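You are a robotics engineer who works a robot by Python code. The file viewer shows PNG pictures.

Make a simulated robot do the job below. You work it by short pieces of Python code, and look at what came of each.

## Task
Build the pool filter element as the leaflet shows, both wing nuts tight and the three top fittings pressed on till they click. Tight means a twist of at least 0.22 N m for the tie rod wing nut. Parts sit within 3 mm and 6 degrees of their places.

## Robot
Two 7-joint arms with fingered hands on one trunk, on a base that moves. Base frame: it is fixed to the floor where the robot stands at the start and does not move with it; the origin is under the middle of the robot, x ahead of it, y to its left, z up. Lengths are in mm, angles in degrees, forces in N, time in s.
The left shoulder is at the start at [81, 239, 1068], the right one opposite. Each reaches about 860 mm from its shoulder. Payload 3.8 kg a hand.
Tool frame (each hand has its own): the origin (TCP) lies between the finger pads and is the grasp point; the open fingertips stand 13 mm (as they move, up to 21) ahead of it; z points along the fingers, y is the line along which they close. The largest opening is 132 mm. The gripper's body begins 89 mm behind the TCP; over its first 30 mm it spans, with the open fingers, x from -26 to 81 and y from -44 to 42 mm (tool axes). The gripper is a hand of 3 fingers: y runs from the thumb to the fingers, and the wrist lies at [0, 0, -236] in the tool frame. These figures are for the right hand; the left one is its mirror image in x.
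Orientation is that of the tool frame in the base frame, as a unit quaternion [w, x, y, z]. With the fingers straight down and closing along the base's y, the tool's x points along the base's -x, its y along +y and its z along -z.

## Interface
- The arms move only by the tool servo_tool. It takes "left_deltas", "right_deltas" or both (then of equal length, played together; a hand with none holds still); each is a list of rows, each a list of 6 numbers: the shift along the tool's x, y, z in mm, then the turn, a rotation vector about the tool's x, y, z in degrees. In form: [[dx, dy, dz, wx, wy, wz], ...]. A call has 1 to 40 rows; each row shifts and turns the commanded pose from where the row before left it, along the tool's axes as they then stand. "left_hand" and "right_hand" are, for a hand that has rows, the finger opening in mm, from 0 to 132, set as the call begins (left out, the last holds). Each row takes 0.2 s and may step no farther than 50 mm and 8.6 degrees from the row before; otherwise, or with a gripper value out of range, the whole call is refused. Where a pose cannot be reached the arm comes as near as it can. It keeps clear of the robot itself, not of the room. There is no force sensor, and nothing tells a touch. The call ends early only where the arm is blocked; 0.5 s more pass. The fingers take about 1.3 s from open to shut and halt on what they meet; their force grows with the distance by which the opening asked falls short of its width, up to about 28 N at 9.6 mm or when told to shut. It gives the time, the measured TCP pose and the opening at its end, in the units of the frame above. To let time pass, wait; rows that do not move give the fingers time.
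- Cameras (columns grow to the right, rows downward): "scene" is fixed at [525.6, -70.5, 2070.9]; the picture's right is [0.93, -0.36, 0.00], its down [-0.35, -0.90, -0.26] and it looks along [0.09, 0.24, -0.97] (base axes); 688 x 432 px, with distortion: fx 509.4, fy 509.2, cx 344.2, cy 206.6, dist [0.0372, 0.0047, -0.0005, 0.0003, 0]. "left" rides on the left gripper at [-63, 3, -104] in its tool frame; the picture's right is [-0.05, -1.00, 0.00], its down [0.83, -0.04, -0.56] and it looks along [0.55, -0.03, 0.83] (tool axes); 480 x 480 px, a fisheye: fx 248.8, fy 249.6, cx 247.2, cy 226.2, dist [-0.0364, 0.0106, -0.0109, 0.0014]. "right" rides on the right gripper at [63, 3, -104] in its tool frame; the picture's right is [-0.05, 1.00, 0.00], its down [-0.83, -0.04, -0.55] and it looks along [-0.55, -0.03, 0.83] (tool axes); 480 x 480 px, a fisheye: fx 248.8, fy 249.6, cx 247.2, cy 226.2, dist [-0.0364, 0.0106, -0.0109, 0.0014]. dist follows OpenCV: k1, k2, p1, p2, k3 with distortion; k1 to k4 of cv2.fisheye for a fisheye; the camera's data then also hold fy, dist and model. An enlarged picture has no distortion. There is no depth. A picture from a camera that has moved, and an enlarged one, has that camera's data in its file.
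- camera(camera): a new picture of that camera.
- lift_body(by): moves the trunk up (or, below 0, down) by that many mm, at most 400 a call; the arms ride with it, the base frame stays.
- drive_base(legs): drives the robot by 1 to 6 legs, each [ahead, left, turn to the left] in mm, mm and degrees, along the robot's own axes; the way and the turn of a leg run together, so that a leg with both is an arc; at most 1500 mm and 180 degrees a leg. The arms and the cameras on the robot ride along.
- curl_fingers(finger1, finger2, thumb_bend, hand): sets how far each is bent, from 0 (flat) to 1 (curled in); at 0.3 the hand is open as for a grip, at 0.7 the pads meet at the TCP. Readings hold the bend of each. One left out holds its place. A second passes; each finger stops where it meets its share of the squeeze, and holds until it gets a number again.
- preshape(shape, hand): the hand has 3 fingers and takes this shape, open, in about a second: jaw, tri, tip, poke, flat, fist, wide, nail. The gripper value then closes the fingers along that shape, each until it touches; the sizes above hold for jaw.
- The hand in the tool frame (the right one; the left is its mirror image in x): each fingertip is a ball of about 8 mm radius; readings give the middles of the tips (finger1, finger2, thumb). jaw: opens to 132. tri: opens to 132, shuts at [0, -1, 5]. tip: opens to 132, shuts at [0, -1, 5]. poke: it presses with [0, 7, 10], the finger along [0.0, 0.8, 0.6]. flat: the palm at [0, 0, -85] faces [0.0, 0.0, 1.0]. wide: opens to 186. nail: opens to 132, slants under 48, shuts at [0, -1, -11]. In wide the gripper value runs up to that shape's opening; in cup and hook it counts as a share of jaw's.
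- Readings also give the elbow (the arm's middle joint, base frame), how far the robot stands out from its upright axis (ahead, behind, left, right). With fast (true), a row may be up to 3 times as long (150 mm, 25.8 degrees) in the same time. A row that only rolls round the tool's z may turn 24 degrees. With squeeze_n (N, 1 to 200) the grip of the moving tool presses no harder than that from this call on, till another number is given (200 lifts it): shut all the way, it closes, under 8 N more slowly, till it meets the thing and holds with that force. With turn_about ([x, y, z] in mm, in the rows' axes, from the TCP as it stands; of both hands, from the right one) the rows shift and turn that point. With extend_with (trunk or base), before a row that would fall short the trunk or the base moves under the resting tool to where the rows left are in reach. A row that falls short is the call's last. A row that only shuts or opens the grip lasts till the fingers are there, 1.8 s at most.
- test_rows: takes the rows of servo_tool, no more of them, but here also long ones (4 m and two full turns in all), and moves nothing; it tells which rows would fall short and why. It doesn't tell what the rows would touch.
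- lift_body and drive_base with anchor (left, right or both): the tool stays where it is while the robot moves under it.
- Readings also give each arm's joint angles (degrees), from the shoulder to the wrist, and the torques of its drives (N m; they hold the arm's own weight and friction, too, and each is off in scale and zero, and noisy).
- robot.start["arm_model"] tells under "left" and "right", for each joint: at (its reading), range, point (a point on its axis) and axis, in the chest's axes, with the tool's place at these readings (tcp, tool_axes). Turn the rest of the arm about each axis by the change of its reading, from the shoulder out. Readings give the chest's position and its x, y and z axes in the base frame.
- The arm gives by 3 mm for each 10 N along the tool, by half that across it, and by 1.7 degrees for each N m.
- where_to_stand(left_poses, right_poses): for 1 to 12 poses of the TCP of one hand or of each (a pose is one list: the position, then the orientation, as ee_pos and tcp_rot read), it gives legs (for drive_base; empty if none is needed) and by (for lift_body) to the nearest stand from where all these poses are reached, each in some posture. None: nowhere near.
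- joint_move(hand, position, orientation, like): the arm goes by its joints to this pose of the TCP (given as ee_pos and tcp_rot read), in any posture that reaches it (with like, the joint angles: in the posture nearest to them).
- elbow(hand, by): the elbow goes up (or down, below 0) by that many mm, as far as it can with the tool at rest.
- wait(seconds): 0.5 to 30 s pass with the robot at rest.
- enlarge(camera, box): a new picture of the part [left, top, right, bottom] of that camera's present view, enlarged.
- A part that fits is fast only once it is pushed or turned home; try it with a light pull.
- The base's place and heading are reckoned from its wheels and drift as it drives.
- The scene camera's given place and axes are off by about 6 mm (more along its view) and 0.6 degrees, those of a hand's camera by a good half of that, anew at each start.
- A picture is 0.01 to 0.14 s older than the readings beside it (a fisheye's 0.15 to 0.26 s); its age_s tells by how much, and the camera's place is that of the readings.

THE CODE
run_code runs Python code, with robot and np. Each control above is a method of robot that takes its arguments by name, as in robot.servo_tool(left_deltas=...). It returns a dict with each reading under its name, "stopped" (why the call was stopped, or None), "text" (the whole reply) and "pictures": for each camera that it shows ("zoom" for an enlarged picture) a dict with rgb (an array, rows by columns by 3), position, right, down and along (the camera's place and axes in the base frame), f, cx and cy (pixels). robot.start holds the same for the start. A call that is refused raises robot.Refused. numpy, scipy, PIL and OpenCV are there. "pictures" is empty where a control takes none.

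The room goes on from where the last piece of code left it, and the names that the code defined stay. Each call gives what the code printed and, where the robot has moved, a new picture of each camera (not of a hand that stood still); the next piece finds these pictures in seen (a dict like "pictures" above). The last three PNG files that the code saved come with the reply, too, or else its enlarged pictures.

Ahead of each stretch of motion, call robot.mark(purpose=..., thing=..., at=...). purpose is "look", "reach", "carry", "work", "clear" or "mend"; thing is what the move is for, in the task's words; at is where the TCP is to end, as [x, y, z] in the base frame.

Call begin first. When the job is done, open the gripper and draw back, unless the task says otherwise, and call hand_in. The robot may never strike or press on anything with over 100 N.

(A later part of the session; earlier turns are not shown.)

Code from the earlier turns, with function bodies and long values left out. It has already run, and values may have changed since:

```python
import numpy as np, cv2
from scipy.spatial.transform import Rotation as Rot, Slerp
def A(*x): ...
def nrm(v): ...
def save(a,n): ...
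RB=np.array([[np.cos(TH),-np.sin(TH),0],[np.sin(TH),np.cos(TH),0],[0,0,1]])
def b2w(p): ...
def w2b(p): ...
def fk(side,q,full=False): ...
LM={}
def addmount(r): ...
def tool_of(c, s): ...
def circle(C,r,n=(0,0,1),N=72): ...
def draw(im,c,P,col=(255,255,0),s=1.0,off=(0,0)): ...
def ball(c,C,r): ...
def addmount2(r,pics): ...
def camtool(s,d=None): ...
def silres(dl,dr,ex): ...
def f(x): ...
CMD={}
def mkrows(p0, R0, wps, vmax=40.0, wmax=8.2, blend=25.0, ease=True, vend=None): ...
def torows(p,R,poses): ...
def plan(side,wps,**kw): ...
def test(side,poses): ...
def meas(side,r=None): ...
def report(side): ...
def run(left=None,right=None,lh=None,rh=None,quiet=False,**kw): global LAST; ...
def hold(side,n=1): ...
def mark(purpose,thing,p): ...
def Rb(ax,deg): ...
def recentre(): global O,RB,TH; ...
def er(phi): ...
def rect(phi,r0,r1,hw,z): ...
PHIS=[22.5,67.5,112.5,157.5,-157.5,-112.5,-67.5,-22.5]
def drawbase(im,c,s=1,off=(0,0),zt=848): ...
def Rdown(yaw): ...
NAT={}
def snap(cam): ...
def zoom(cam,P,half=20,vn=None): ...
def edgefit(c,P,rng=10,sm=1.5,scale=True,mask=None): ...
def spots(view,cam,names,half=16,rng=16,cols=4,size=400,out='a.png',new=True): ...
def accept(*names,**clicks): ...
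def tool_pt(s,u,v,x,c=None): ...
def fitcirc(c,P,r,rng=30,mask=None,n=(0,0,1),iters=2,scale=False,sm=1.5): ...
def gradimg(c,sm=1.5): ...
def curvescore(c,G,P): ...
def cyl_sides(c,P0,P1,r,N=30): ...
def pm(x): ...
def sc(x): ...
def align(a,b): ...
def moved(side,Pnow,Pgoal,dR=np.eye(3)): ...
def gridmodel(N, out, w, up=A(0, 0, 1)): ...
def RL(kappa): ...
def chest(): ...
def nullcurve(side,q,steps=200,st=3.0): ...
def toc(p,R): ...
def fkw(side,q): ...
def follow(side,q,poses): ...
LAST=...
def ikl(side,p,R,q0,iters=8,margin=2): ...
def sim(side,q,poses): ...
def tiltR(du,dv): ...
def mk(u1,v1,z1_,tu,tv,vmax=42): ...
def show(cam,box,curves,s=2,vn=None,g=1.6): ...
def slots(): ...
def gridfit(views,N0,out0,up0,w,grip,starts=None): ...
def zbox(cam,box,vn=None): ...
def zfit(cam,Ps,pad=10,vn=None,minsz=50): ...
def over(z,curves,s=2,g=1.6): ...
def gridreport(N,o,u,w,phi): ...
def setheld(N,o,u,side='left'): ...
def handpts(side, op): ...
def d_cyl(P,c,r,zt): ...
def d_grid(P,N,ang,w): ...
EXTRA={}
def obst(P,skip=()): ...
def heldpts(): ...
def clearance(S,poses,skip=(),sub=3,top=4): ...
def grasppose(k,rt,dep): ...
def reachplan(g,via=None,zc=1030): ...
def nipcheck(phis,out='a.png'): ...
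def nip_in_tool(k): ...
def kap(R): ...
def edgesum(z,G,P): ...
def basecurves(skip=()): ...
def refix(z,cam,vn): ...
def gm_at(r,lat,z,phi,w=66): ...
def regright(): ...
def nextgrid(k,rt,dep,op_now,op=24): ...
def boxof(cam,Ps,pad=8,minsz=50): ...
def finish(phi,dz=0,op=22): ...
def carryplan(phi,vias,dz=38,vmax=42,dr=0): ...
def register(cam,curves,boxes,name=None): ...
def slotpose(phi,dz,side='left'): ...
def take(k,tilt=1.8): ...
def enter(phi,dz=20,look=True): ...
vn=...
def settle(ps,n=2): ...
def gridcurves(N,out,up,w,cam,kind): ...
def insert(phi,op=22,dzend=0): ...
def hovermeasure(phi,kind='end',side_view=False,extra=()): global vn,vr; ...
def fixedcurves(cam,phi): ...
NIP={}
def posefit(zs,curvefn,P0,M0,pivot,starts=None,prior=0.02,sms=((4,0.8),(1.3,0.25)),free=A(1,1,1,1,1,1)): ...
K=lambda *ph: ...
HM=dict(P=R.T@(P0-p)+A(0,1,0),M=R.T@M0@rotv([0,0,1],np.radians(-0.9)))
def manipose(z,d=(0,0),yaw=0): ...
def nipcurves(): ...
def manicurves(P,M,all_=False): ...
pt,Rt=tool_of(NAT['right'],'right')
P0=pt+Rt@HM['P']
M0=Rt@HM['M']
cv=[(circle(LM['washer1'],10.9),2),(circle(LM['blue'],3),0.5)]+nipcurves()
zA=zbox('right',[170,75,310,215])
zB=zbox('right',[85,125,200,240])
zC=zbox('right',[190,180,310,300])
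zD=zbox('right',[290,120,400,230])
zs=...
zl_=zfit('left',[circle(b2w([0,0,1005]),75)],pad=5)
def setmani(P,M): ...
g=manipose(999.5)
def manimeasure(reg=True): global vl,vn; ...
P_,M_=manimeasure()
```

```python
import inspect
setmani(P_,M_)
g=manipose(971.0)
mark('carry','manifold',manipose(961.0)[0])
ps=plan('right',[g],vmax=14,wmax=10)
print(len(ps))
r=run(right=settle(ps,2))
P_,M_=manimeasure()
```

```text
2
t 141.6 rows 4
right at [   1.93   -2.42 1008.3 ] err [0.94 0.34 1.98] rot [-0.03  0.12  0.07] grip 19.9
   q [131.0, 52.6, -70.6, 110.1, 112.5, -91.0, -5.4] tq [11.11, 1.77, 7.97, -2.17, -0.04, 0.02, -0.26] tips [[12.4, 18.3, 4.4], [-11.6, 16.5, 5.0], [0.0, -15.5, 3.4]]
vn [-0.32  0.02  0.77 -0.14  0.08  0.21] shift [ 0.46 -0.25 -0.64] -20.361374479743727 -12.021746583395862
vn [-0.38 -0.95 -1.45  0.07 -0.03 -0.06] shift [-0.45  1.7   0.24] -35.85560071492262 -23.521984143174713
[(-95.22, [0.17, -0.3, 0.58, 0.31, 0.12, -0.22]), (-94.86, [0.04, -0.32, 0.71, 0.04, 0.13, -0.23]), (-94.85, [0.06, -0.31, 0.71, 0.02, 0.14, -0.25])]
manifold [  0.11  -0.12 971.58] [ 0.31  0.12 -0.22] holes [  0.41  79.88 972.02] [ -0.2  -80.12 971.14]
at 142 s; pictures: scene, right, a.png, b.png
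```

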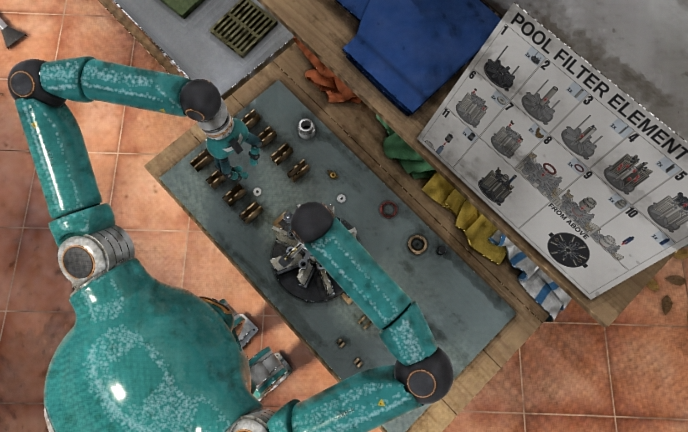

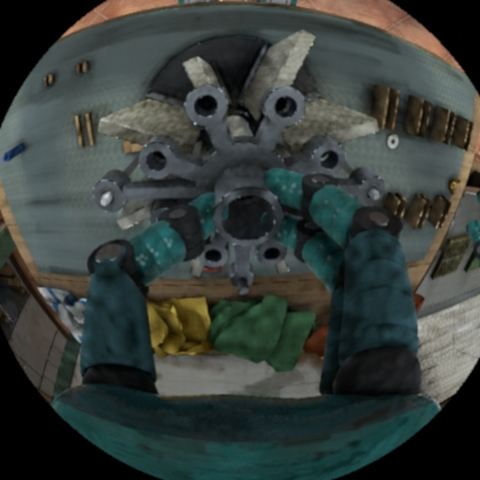

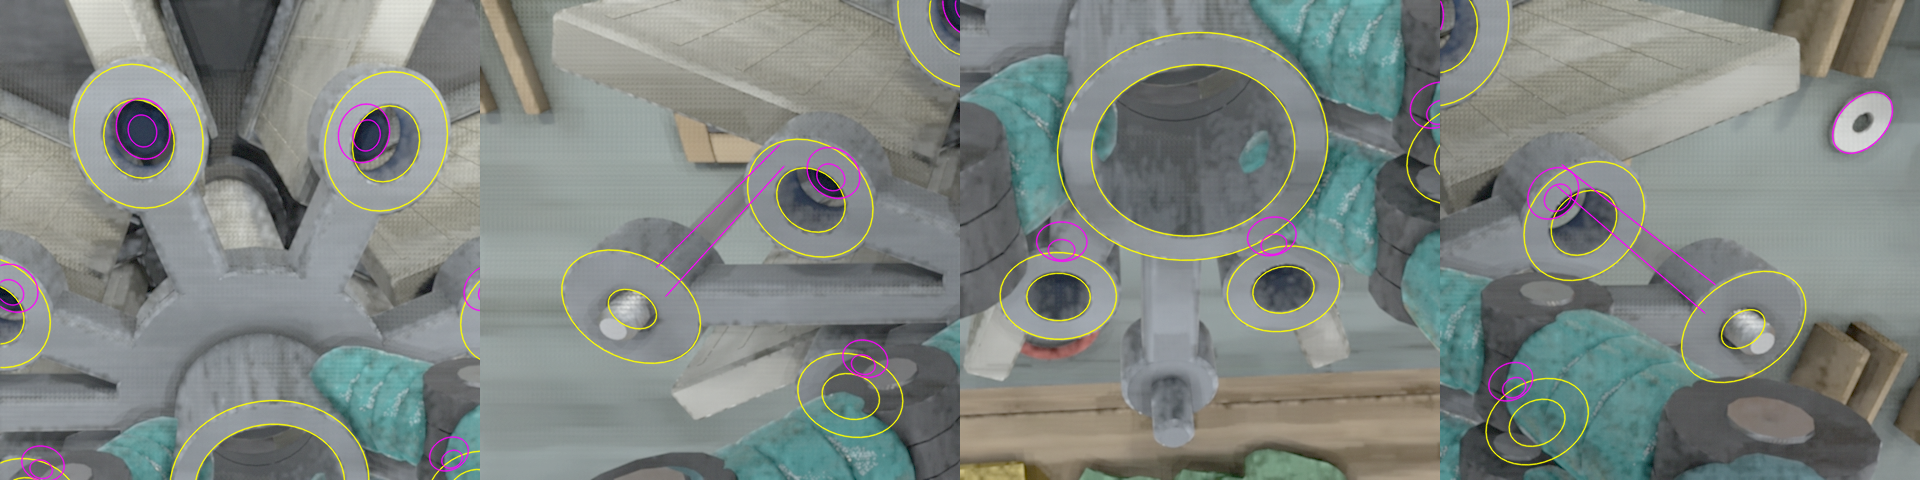

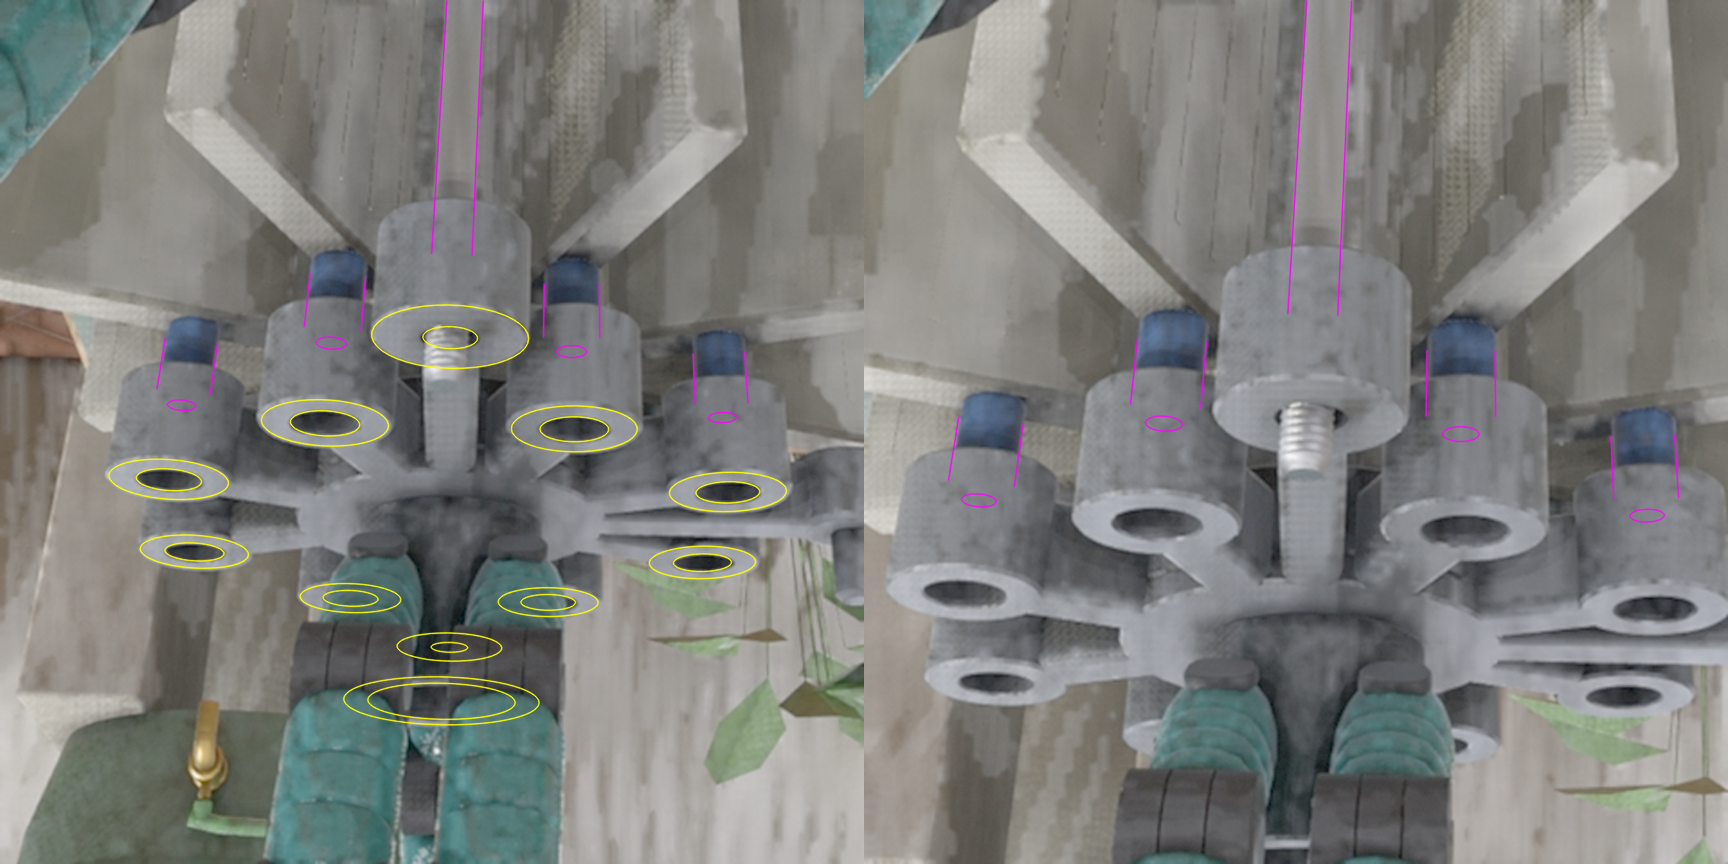

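```python
g=manipose(959.0)
ps=plan('right',[g],vmax=5,wmax=3)
print(len(ps))
r=run(right=settle(ps,2))
P_,M_=manimeasure()
```

```text
4
t 143.0 rows 6
right at [ -0.34  -2.15 998.1 ] err [-1.33  0.61  3.78] rot [ 0.06 -0.01  0.18] grip 20.2
   q [130.0, 52.6, -71.0, 111.0, 111.3, -90.1, -5.1] tq [10.26, 1.37, 6.55, -1.59, 0.03, -0.04, -0.21] tips [[12.4, 18.3, 4.4], [-11.6, 16.5, 5.0], [0.0, -15.7, 2.5]]
vn [-0.17  0.14  0.58 -0.02  0.    0.06] shift [ 0.45 -0.12 -0.41] -25.538686507412237 -17.671864371064334
vn [-0.46 -1.17 -0.96  0.09 -0.02 -0.04] shift [-0.53  1.47 -0.23] -35.910620347854106 -21.98032911838304
[(-94.6, [0.46, -0.41, 1.79, -0.04, -0.15, -0.07]), (-94.59, [0.44, -0.41, 1.82, -0.08, -0.13, -0.09]), (-94.59, [0.44, -0.4, 1.84, -0.14, -0.12, -0.12])]
manifold [  0.54  -0.44 960.79] [-0.04 -0.15 -0.07] holes [  0.64  79.56 960.73] [  0.45 -80.44 960.85]
at 143 s; pictures: scene, right, a.png, b.png
```

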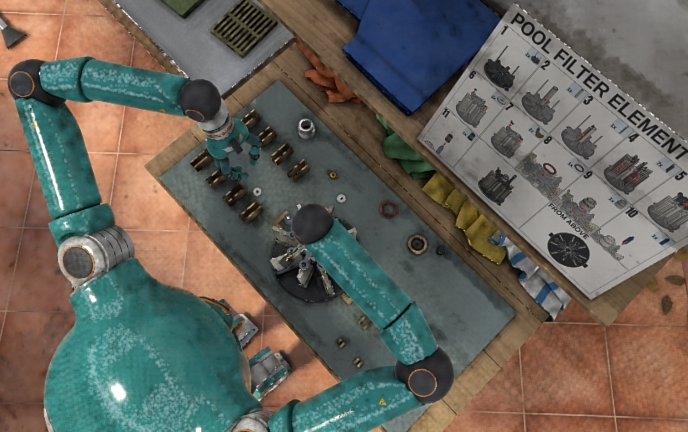

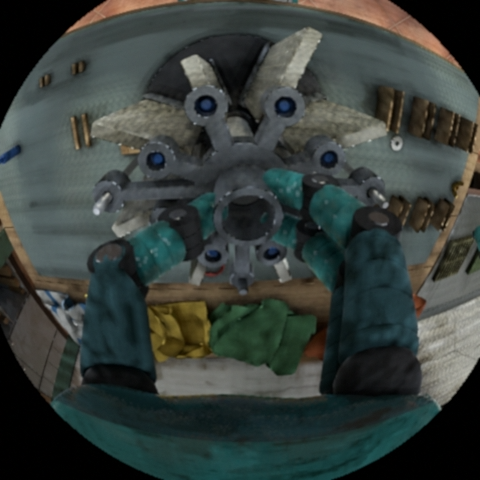

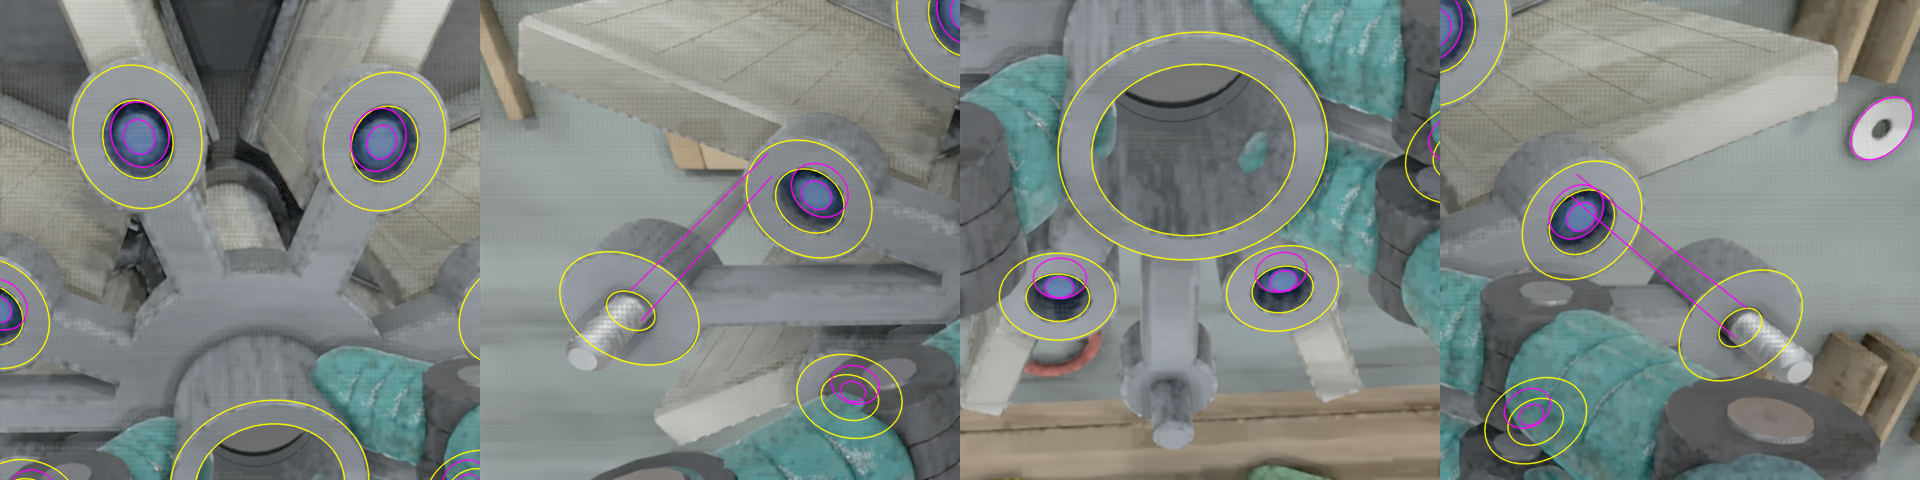

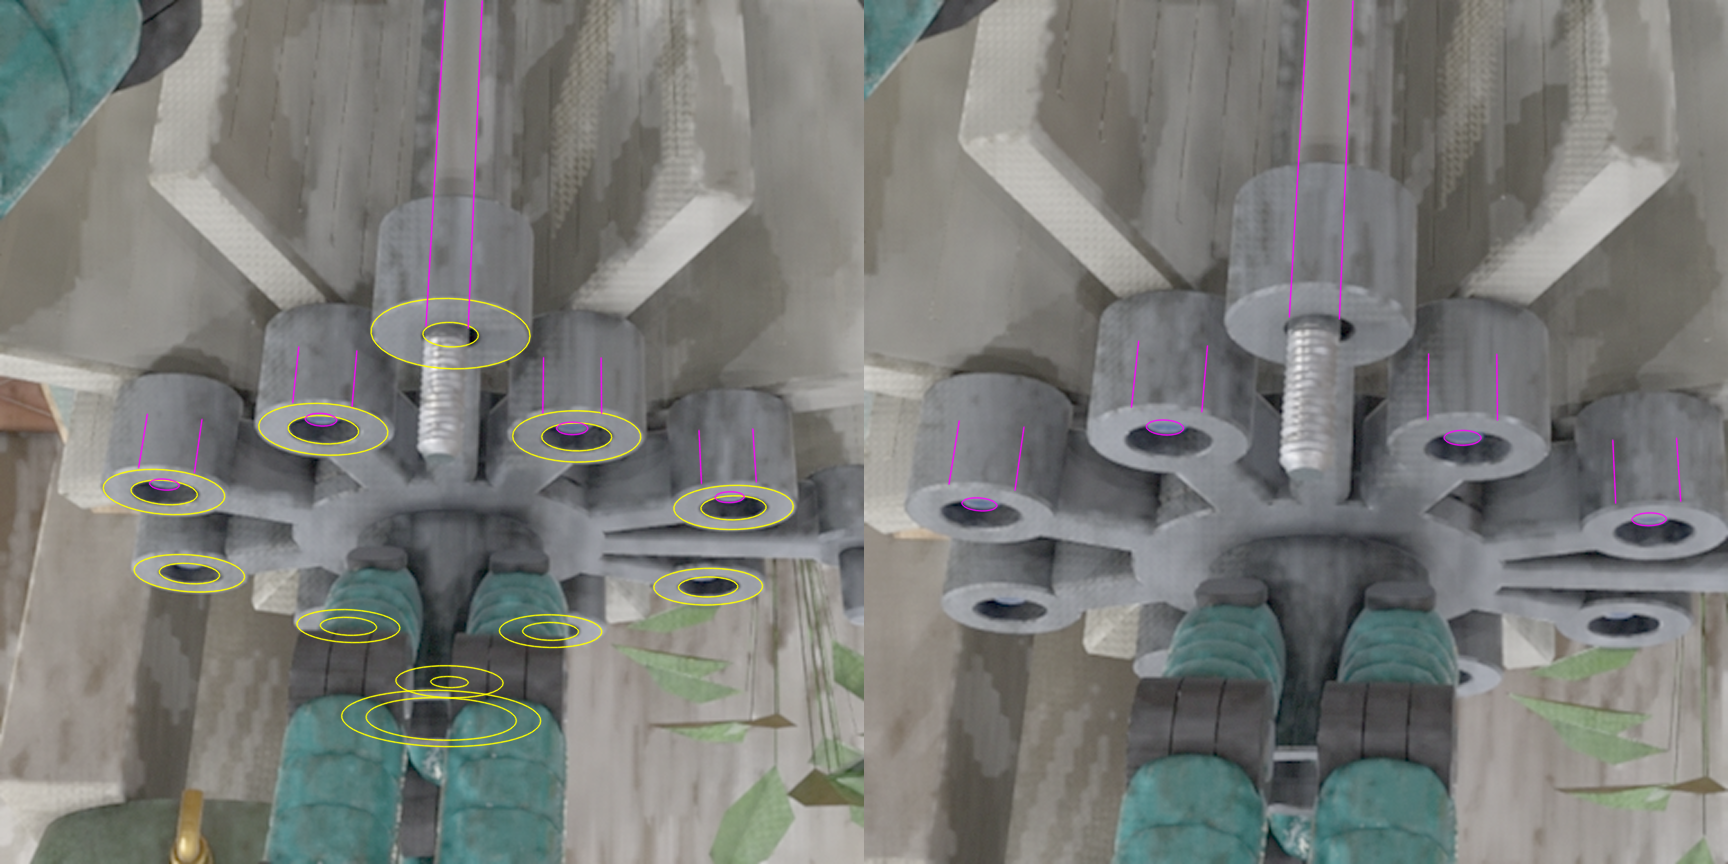

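```python
import types
fs=[k for k,v in globals().items() if isinstance(v,types.FunctionType)]
print(fs)
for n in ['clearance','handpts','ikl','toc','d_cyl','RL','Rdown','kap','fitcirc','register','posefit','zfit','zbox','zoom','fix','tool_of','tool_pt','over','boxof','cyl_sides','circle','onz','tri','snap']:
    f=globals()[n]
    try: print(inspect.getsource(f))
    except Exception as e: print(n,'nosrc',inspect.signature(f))
print(EXTRA)
print({k:(w2b(v) if np.ndim(v)==1 and len(v)==3 else v) for k,v in LM.items()})
print(LAST.keys())
```

```text
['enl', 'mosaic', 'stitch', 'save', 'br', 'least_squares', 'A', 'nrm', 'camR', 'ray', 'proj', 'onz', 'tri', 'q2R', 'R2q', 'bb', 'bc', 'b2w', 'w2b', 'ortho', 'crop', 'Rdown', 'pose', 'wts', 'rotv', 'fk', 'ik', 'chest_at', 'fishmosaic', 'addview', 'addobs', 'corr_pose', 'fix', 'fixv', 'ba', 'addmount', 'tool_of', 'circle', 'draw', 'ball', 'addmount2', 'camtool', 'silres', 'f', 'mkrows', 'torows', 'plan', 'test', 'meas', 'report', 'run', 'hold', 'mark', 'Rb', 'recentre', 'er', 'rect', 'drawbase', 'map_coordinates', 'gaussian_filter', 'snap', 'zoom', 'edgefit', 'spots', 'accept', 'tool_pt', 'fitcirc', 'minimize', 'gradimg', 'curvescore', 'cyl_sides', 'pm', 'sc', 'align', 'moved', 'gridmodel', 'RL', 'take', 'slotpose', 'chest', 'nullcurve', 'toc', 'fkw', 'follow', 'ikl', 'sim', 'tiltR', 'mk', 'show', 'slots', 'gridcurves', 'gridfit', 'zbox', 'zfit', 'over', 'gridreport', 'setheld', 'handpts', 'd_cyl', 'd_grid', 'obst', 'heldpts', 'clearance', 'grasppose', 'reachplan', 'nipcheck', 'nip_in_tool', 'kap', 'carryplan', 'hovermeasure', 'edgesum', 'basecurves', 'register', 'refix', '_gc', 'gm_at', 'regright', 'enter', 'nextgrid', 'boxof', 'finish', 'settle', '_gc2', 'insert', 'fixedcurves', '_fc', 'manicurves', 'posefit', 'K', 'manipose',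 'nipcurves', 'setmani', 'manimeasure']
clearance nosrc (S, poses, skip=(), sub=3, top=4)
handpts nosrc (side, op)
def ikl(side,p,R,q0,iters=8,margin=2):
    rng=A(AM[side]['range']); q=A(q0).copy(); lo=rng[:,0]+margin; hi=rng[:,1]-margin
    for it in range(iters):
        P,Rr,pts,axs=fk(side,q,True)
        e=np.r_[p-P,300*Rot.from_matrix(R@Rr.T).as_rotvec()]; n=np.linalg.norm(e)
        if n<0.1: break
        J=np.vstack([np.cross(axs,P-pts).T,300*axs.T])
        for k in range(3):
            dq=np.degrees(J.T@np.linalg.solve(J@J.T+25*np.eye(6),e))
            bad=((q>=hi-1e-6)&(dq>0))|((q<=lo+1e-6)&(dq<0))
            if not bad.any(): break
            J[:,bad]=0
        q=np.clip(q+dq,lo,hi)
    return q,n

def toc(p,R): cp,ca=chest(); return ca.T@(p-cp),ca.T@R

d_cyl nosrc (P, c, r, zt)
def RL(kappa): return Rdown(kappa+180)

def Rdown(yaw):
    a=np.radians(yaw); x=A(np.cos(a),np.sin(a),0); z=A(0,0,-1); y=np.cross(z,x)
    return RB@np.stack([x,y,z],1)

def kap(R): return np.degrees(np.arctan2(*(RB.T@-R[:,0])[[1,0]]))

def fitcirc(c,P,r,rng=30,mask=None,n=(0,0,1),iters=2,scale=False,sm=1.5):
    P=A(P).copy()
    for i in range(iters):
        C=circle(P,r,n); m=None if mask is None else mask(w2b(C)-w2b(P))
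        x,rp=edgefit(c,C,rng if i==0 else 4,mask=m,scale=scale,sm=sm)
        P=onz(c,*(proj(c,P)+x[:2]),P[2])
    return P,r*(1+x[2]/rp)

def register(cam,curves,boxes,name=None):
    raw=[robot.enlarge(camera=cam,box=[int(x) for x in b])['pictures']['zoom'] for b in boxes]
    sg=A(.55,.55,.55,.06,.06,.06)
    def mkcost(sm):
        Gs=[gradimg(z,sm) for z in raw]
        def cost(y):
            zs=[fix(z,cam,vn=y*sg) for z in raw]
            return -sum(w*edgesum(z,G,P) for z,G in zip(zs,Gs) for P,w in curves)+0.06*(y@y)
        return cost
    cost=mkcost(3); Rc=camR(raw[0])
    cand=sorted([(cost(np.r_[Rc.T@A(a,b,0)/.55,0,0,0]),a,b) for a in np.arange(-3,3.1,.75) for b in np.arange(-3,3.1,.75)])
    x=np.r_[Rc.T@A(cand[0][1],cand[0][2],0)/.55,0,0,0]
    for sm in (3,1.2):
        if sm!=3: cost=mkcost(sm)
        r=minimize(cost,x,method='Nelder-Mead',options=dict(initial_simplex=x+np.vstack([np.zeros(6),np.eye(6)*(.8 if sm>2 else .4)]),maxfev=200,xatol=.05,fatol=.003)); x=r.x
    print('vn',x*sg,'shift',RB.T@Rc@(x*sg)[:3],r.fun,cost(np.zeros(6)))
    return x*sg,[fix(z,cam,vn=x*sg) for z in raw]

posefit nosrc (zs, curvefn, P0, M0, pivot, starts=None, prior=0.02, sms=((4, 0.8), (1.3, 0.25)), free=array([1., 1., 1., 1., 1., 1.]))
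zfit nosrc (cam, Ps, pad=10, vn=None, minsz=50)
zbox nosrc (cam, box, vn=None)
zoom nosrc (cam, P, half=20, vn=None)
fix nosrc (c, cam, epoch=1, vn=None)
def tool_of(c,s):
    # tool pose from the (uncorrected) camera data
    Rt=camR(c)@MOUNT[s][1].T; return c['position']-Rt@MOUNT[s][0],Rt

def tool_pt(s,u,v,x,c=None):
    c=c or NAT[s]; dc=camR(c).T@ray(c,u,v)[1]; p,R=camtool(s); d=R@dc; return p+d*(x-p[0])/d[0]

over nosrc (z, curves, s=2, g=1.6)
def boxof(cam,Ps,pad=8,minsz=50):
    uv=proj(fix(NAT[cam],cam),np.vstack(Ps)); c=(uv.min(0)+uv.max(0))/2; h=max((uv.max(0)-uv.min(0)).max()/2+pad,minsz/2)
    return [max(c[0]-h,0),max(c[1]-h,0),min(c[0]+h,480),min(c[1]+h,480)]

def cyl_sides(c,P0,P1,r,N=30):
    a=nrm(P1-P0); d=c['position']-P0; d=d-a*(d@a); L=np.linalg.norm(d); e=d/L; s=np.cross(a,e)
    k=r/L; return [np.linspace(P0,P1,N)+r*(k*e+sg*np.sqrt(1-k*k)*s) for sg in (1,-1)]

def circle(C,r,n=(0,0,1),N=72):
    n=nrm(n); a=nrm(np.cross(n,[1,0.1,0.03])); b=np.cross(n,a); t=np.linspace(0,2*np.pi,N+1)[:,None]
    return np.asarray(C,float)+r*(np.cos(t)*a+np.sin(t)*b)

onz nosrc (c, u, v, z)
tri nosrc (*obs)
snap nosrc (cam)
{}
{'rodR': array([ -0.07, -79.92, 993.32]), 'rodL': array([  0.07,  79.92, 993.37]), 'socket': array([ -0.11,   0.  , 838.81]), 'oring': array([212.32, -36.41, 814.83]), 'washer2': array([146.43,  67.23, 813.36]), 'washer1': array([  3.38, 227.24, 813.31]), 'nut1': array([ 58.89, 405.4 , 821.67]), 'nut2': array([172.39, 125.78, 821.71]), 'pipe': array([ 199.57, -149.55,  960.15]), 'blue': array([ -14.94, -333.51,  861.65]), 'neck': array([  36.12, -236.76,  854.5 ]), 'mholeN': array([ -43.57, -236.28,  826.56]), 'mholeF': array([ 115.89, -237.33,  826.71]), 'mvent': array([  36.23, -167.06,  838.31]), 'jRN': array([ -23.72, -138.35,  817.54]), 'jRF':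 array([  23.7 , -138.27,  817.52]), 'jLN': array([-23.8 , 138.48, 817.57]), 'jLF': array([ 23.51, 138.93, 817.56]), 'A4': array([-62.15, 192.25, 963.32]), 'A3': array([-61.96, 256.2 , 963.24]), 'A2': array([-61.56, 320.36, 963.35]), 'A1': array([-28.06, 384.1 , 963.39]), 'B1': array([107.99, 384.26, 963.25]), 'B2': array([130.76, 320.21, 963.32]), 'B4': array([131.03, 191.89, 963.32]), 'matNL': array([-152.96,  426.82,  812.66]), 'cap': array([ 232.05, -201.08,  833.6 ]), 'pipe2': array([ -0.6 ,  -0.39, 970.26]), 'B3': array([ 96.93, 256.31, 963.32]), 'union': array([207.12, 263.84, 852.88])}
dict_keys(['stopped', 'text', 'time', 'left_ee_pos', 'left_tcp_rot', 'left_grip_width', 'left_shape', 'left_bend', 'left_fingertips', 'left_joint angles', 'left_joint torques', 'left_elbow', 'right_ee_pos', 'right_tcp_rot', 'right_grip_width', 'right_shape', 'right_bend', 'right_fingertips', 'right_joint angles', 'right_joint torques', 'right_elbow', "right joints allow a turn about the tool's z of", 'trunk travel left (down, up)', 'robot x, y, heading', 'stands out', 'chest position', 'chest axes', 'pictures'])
at 143 s; pictures: none, as the robot has not moved
```

```python
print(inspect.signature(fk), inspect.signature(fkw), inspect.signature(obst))
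print(LAST['text'][:1800])
qL=A(LAST['left_joint angles']); qR=A(LAST['right_joint angles'])
cp,ca=chest()
def armpts(side,q):
    P,Rr,pts,axs=fk(side,q,True); return A([cp+ca@p for p in pts])
print(w2b(armpts('left',qL))); print(w2b(armpts('right',qR)))
print(w2b(A(LAST['left_elbow'])),w2b(A(LAST['right_elbow'])))
```

```text
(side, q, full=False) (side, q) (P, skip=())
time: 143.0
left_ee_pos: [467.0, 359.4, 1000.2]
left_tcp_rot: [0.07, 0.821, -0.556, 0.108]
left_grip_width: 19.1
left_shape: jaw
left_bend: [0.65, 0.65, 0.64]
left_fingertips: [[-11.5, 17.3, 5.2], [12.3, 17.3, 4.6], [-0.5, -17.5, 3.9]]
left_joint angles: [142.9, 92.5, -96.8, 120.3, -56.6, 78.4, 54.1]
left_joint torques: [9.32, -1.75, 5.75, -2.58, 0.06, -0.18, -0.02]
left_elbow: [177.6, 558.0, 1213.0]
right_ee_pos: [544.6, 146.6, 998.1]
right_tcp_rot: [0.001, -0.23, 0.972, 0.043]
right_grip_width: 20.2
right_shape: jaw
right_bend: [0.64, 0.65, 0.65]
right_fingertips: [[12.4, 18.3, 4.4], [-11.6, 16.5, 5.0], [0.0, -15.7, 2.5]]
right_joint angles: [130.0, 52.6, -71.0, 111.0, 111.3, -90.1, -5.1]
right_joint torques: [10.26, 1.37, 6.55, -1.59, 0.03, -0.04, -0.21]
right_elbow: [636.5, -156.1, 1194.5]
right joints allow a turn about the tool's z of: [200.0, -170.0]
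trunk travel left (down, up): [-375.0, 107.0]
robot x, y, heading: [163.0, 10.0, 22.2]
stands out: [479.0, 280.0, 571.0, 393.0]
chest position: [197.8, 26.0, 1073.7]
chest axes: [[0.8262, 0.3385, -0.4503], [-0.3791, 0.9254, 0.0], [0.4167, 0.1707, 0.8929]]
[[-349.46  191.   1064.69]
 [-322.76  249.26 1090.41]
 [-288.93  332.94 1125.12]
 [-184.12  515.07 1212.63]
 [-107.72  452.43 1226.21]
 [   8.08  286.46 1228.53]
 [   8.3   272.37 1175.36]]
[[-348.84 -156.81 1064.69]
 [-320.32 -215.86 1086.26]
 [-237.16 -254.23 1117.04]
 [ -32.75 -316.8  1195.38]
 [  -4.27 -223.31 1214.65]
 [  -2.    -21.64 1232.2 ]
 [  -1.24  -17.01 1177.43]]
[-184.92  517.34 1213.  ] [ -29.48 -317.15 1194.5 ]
at 143 s; pictures: none, as the robot has not moved
```

```python
def stackdist(P):
    P=w2b(P); P=np.atleast_2d(P)
    def dc(c,r,zt):
        dr=np.hypot(P[:,0]-c[0],P[:,1]-c[1])-r; dz=P[:,2]-zt
        return np.where((dr>0)&(dz>0),np.hypot(dr,dz),np.maximum(dr,dz))
    return np.min([dc((0,0),103,962),dc((0,0),61,977),dc((0,0),16,1005),dc((0,80),11,994),dc((0,-80),11,994),dc((70,0),8,989)],0)
def shelfdist(P):
    P=np.atleast_2d(w2b(P)); du=245-P[:,0]; dz=np.maximum(1135-P[:,2],P[:,2]-1230)
    return np.where((du>0)&(dz>0),np.hypot(du,dz),np.maximum(du,dz))
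def armclear(side,q):
    a=armpts(side,q); e,w,f=a[3],a[5],a[6]
    P=np.linspace(e,w,12); P2=np.linspace(w,w+nrm(f-w)*150,8)
    return (stackdist(P)-50).min().round(),(stackdist(P2)-48).min().round(),(shelfdist(np.vstack([P,P2]))-50).min().round()
for side,q0 in (('left',qL),('right',qR)):
  for nm,k in (('washer2',(90,180,135,45,0,-90) if side=='left' else (180,90,135,45)),('nut2',(90,180,0) if side=='left' else (180,90))):
    for kk in k:
        R=RL(kk) if side=='left' else Rdown(kk)
        p0,R0=CMD[side]; P=LM[nm]
        ps=plan(side,[(p0+A(0,0,40),R0,30),(P+A(0,0,220),R,30),(P,R)])
        qs,em=sim(side,q0,ps)
        print(side,nm,kk,qs[-1].round(),round(em,1),armclear(side,qs[-1]),w2b(armpts(side,qs[-1])[3]).round())
```

```text
left washer2 90 [ 128.   41. -106.   83.  -71.   67.   62.] 0.0 (np.float64(55.0), np.float64(10.0), np.float64(80.0)) [  -9.  300. 1156.]
left washer2 180 [ 134.   39. -116.   83.  -62.   61.  149.] 0.0 (np.float64(55.0), np.float64(10.0), np.float64(80.0)) [ -14.  282. 1183.]
left washer2 135 [ 131.   40. -111.   83.  -66.   64.  106.] 0.0 (np.float64(55.0), np.float64(10.0), np.float64(80.0)) [ -11.  291. 1170.]
left washer2 45 [ 125.   42. -101.   83.  -74.   70.   18.] 0.0 (np.float64(55.0), np.float64(10.0), np.float64(80.0)) [  -7.  307. 1142.]
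left washer2 0 [121.  43. -96.  83. -78.  74. -26.] 0.0 (np.float64(55.0), np.float64(10.0), np.float64(80.0)) [  -6.  312. 1128.]
left washer2 -90 [ 115.   43.  -86.   83.  -85.   80. -115.] 0.0 (np.float64(55.0), np.float64(10.0), np.float64(80.0)) [  -5.  321. 1099.]
left nut2 90 [ 126.   48. -105.   81.  -71.   69.   54.] 0.0 (np.float64(96.0), np.float64(62.0), np.float64(56.0)) [ -17.  336. 1155.]
left nut2 180 [ 132.   46. -115.   81.  -63.   63.  141.] 0.0 (np.float64(96.0), np.float64(62.0), np.float64(56.0)) [ -19.  321. 1179.]
left nut2 0 [120.  49. -95.  81. -77.  75. -34.] 0.0 (np.float64(96.0), np.float64(62.0), np.float64(56.0)) [ -15.  348. 1129.]
right washer2 180 [118.  26. -85.  68.  96. -82. -23.] 0.0 (np.float64(28.0), np.float64(10.0), np.float64(80.0)) [   3. -192. 1090.]
right washer2 90 [123.  26. -95.  68. 105. -75.  66.] 0.0 (np.float64(34.0), np.float64(10.0), np.float64(80.0)) [   1. -185. 1117.]
right washer2 135 [120.  26. -90.  68. 100. -79.  21.] 0.0 (np.float64(31.0), np.float64(10.0), np.float64(80.0)) [   2. -189. 1103.]
right washer2 45 [ 126.   26. -100.   68.  110.  -72.  110.] 0.0 (np.float64(38.0), np.float64(10.0), np.float64(80.0)) [  -2. -179. 1132.]
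right nut2 180 [121.  11. -85.  42.  98. -84. -34.] 0.1 (np.float64(31.0), np.float64(62.0), np.float64(56.0)) [ -16. -105. 1085.]
right nut2 90 [124.  11. -93.  42. 107. -81.  56.] 0.0 (np.float64(38.0), np.float64(62.0), np.float64(56.0)) [ -18. -102. 1098.]
at 143 s; pictures: none, as the robot has not moved
```

```python
p0,R0=CMD['right']
goal=(b2w([20,-235,990]),Rb([1,0,0],15)@Rdown(-90))
mark('clear','manifold',goal[0])
ps=[(p0+A(0,0,1.0),R0),(p0+A(0,0,2.0),R0),(p0+A(0,0,3.0),R0)]
sv=CMD['right']; CMD['right']=ps[-1]
ps2=plan('right',[(b2w([0,-2,1045]),Rdown(185),25),(b2w([10,-140,1045]),Rb([1,0,0],8)@Rdown(235),40),goal])
CMD['right']=sv
qs,em=sim('right',qR,ps+ps2); print(len(ps2),qs[-1].round(),em)
for p,R in ps2: print(w2b(p).round(), end=' ')
print(test('right',ps+ps2))
```

```text
13 [ 101.   94.  -51.  117.  118.  -90. -128.] 0.008829923002049616
[   1.   -2. 1017.] [   1.  -16. 1044.] [   3.  -38. 1045.] [   4.  -60. 1045.] [   6.  -82. 1045.] [   7. -104. 1045.] [   9. -126. 1043.] [  11. -148. 1037.] [  13. -170. 1028.] [  15. -191. 1015.] [  18. -212. 1003.] [  19. -227.  994.] [  20. -235.  990.] right 16 every row is in reach | right fingertips at the last pose, as now bent (base frame): [[638.0, -77.0, 983.0], [631.0, -55.0, 989.0], [665.0, -54.0, 988.0]]
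{'stopped': None, 'text': 'every row is in reach\nright fingertips at the last pose, as now bent (base frame): [[638.0, -77.0, 983.0], [631.0, -55.0, 989.0], [665.0, -54.0, 988.0]]', 'every row is in reach': '', 'right fingertips at the last pose, as now bent (base frame)': [[638.0, -77.0, 983.0], [631.0, -55.0, 989.0], [665.0, -54.0, 988.0]], 'pictures': {}}
at 143 s; pictures: scene
```

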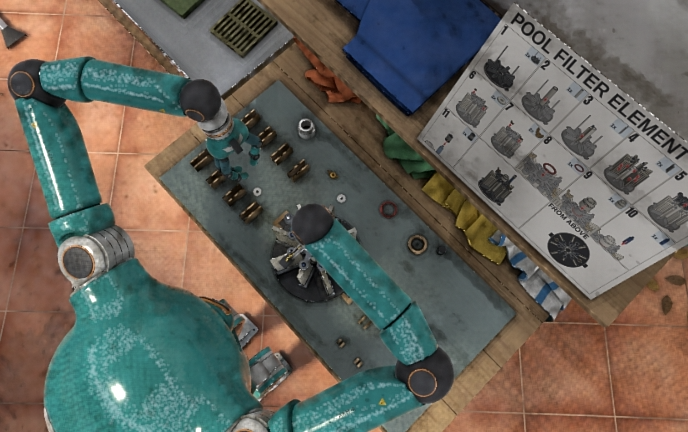

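```python
sv=CMD['right']; CMD['right']=ps[-1]
ps2=plan('right',[(b2w([0,-2,1052]),Rdown(185),15),(b2w([10,-140,1050]),Rb([1,0,0],8)@Rdown(235),40),goal],vmax=32)
CMD['right']=sv
for p,R in ps2: print(w2b(p).round(), end=' ')
r=run(right=settle(ps+ps2,1),rh=54)
mark('reach','washer',LM['washer1'])
r=robot.preshape(shape='nail',hand='left'); LAST=r
print(r['text'][:700])
```

```text
[   1.   -3. 1013.] [   0.   -3. 1043.] [   2.  -23. 1052.] [   3.  -44. 1051.] [   5.  -65. 1051.] [   6.  -87. 1051.] [   8. -108. 1050.] [   9. -129. 1047.] [  11. -151. 1041.] [  13. -171. 1030.] [  16. -192. 1017.] [  18. -213. 1004.] [  19. -228.  995.] [  20. -235.  990.] t 146.8 rows 18
right at [  19.74 -234.52  990.1 ] err [-0.26  0.48  0.1 ] rot [0.01 0.12 0.04] grip 53.6
   q [102.5, 94.5, -52.1, 116.4, 118.8, -90.0, -128.2] tq [7.2, 3.27, 7.86, -1.7, 0.04, -0.02, -0.18] tips [[11.8, 34.7, 4.3], [-11.8, 34.9, 5.6], [0.0, -35.6, 4.4]]
time: 147.7
left_ee_pos: [467.1, 359.5, 1000.2]
left_tcp_rot: [0.07, 0.821, -0.556, 0.108]
left_grip_width: 132.2
left_shape: nail
left_bend: [0.31, 0.31, 0.31]
left_fingertips: [[-11.9, 71.7, 6.0], [11.6, 72.4, 5.6], [0.3, -74.2, 5.1]]
left_joint angles: [143.4, 92.6, -96.5, 120.2, -56.4, 78.8, 54.2]
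left_joint torques: [9.41, -1.86, 5.59, -2.54, 0.09, -0.17, -0.02]
left_elbow: [178.2, 556.9, 1210.4]
right_ee_pos: [650.9, -61.0, 990.3]
right_tcp_rot: [-0.072, 0.823, -0.553, -0.108]
right_grip_width: 53.6
right_shape: jaw
right_bend: [0.54, 0.54, 0.54]
right_fingertips: [[11.8, 34.7, 4.3], [-11.8, 34.9, 5.6], [0.0, -35.6, 4.4]]
right_joint angles: [102.5, 94.4, -52.1, 116.4, 118.8, -90.0, -1
at 148 s; pictures: scene, right, left
```

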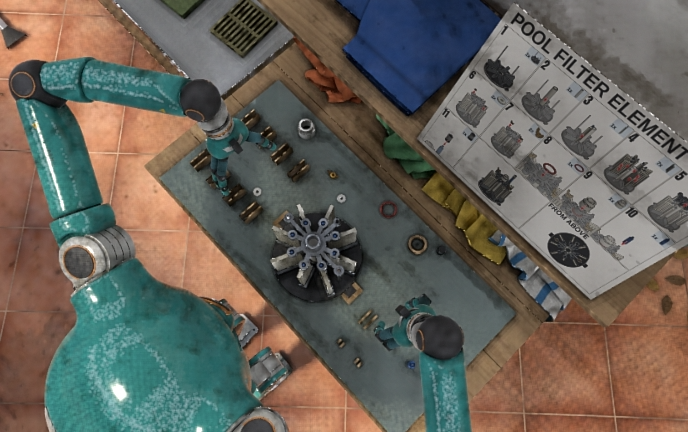

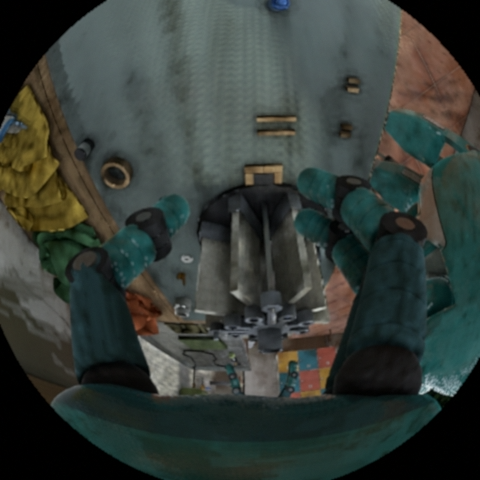

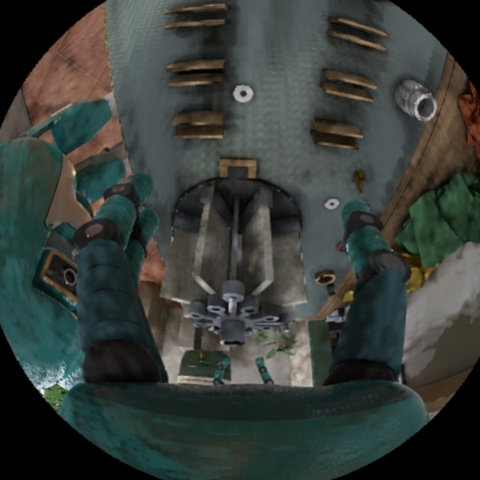

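```python
snap('left'); snap('right'); snap('scene')
MP,MM=b2w([0.3,-0.2,961.0]),RB.copy()
cm=list(manicurves(MP,MM).values())
zl=zfit('left',[circle(MP+A(0,0,15),85)],pad=4); zr=zfit('right',[circle(MP+A(0,0,15),85)],pad=4)
save(np.hstack([over(zl,cm,2,2),over(zr,cm,2,2)]),'a.png')
zw=zbox('left',[160,40,290,170])
def grid(z,zz,us,vs): 
    return [np.linspace(b2w([u,vs[0],zz]),b2w([u,vs[-1],zz]),20) for u in us]+[np.linspace(b2w([us[0],v,zz]),b2w([us[-1],v,zz]),20) for v in vs]
save(np.hstack([over(zw,[circle(LM['washer1'],10.9)],2,1.6),over(zw,grid(zw,831,[-40,-20,0,20],[180,200,220,240,260,280]),2,1.6)]),'b.png')
```

```text
at 148 s; pictures: a.png, b.png
```

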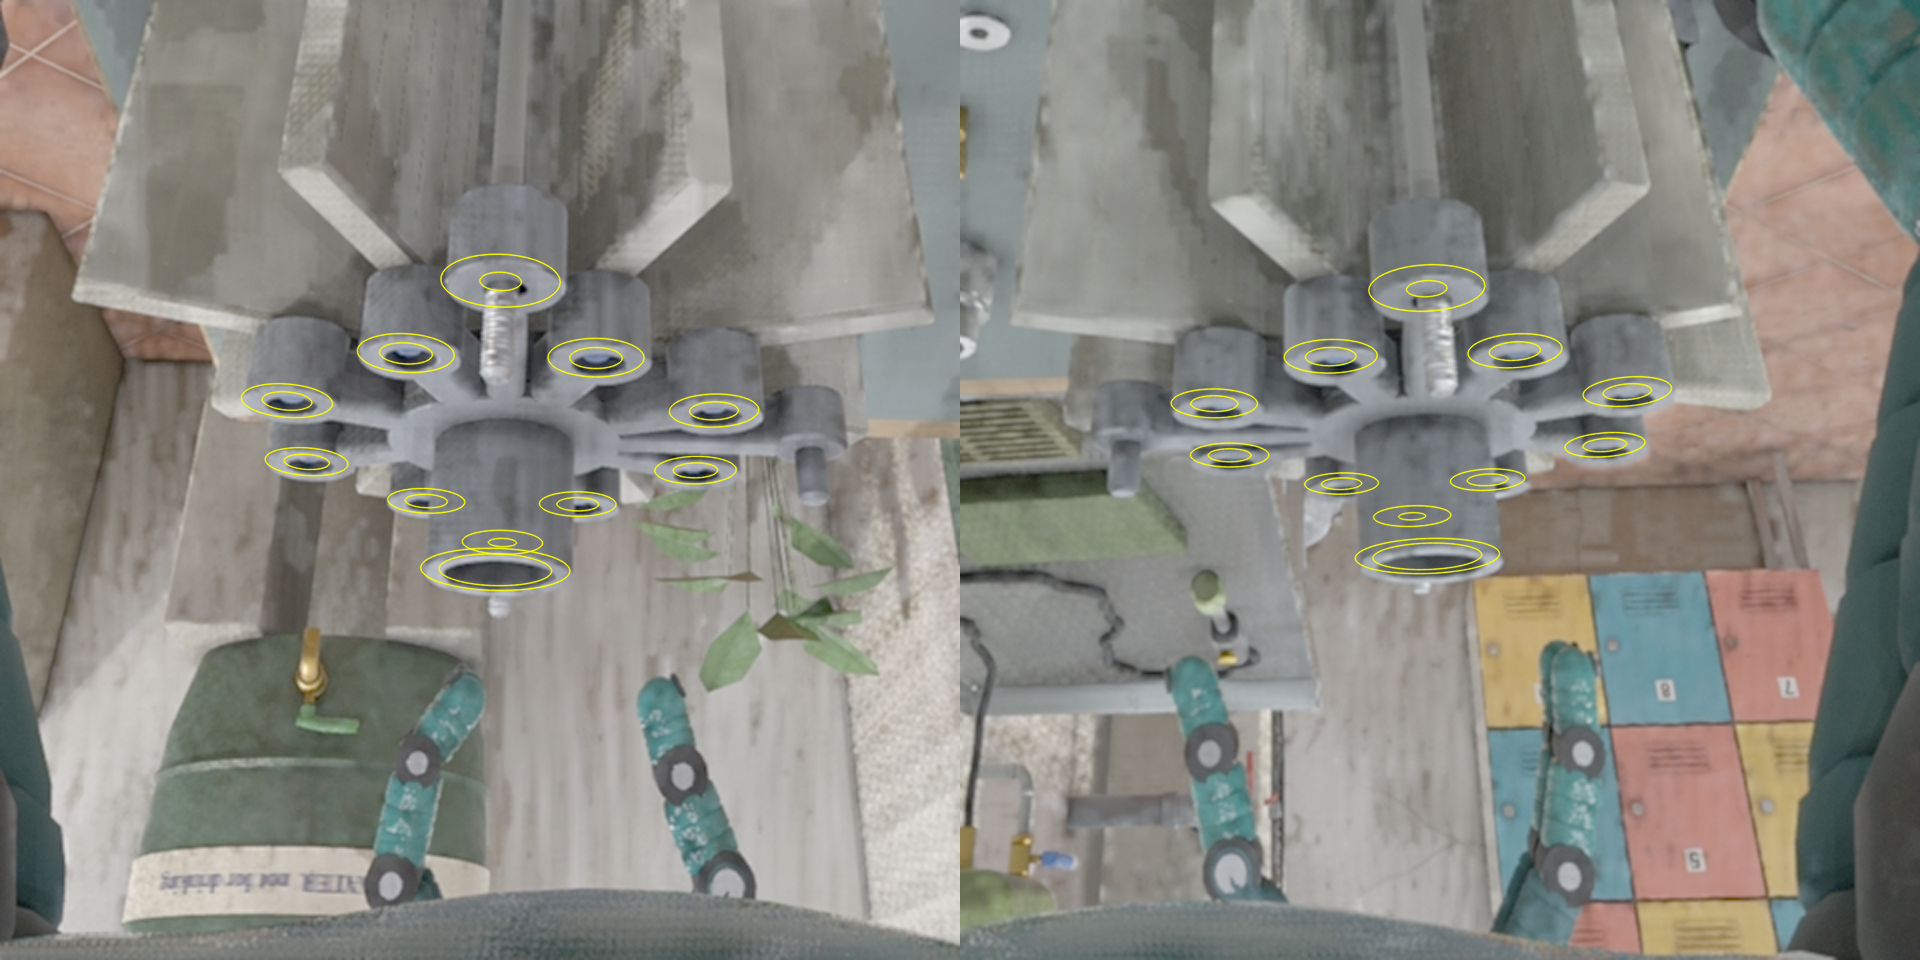

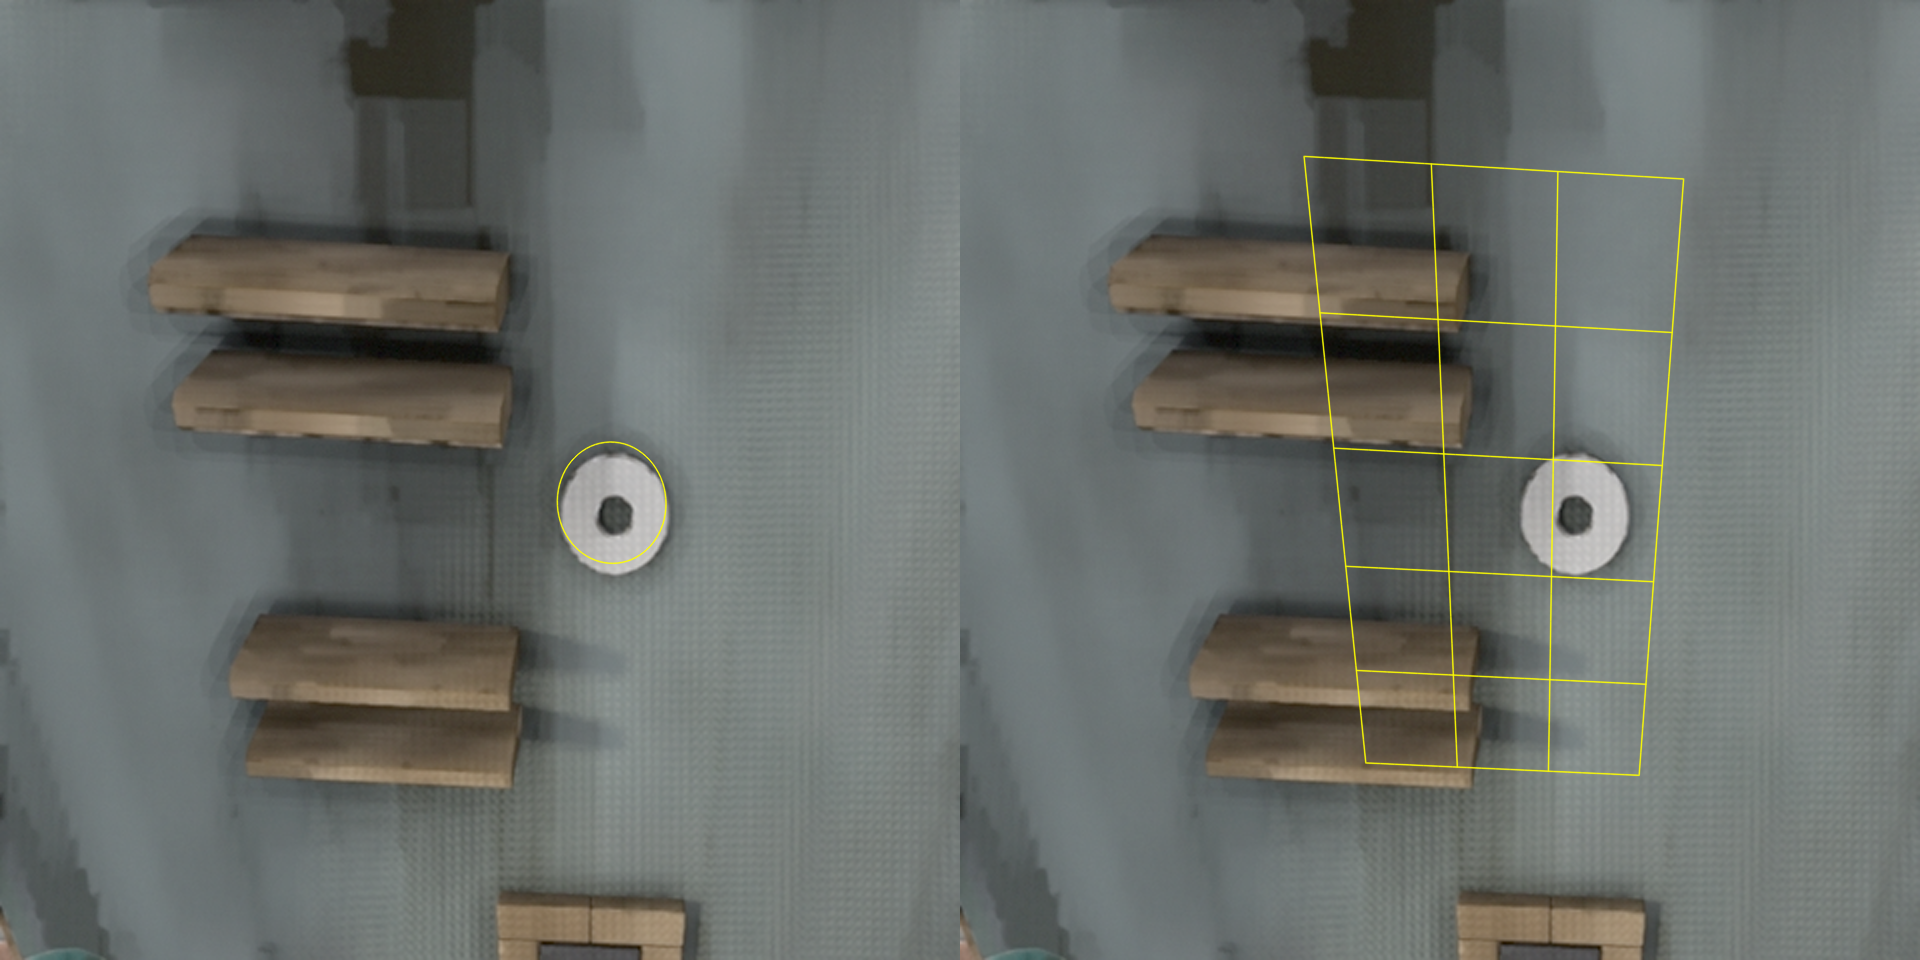

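```python
W1=LM['washer1']
g=(A(W1[0],W1[1],862),RL(-85))
ps=plan('left',[(b2w([8,228,945]),RL(0),40),g])
qL=A(LAST['left_joint angles']); qs,em=sim('left',qL,ps); print(len(ps),qs[-1].round(),em,[armclear('left',q) for q in qs[-1:]])
for p,R in ps: print(w2b(p).round(),round(kap(R)),end=' ')
t=test('left',ps)
```

```text
23 [ 123.   82.  -93.  128.  -81.   76. -104.] 0.06704391832748363 [(np.float64(124.0), np.float64(76.0), np.float64(195.0))]
[ 10. 225. 998.] 86 [ 10. 225. 993.] 78 [ 10. 226. 988.] 69 [  9. 226. 983.] 61 [  9. 226. 978.] 53 [  9. 226. 973.] 45 [  9. 227. 968.] 37 [  9. 227. 963.] 29 [  8. 227. 957.] 21 [  8. 227. 951.] 13 [  8. 227. 945.] 5 [  8. 228. 939.] -3 [  7. 228. 932.] -11 [  7. 228. 925.] -19 [  6. 228. 918.] -28 [  6. 228. 910.] -36 [  6. 228. 902.] -44 [  5. 228. 894.] -52 [  5. 227. 886.] -60 [  4. 227. 878.] -68 [  4. 227. 870.] -76 [  4. 227. 865.] -82 [  3. 227. 862.] -85 left 23 every row is in reach | left fingertips at the last pose, as now bent (base frame): [[530.0, 383.0, 857.0], [519.0, 404.0, 857.0], [394.0, 327.0, 858.0]]
at 148 s; pictures: scene
```

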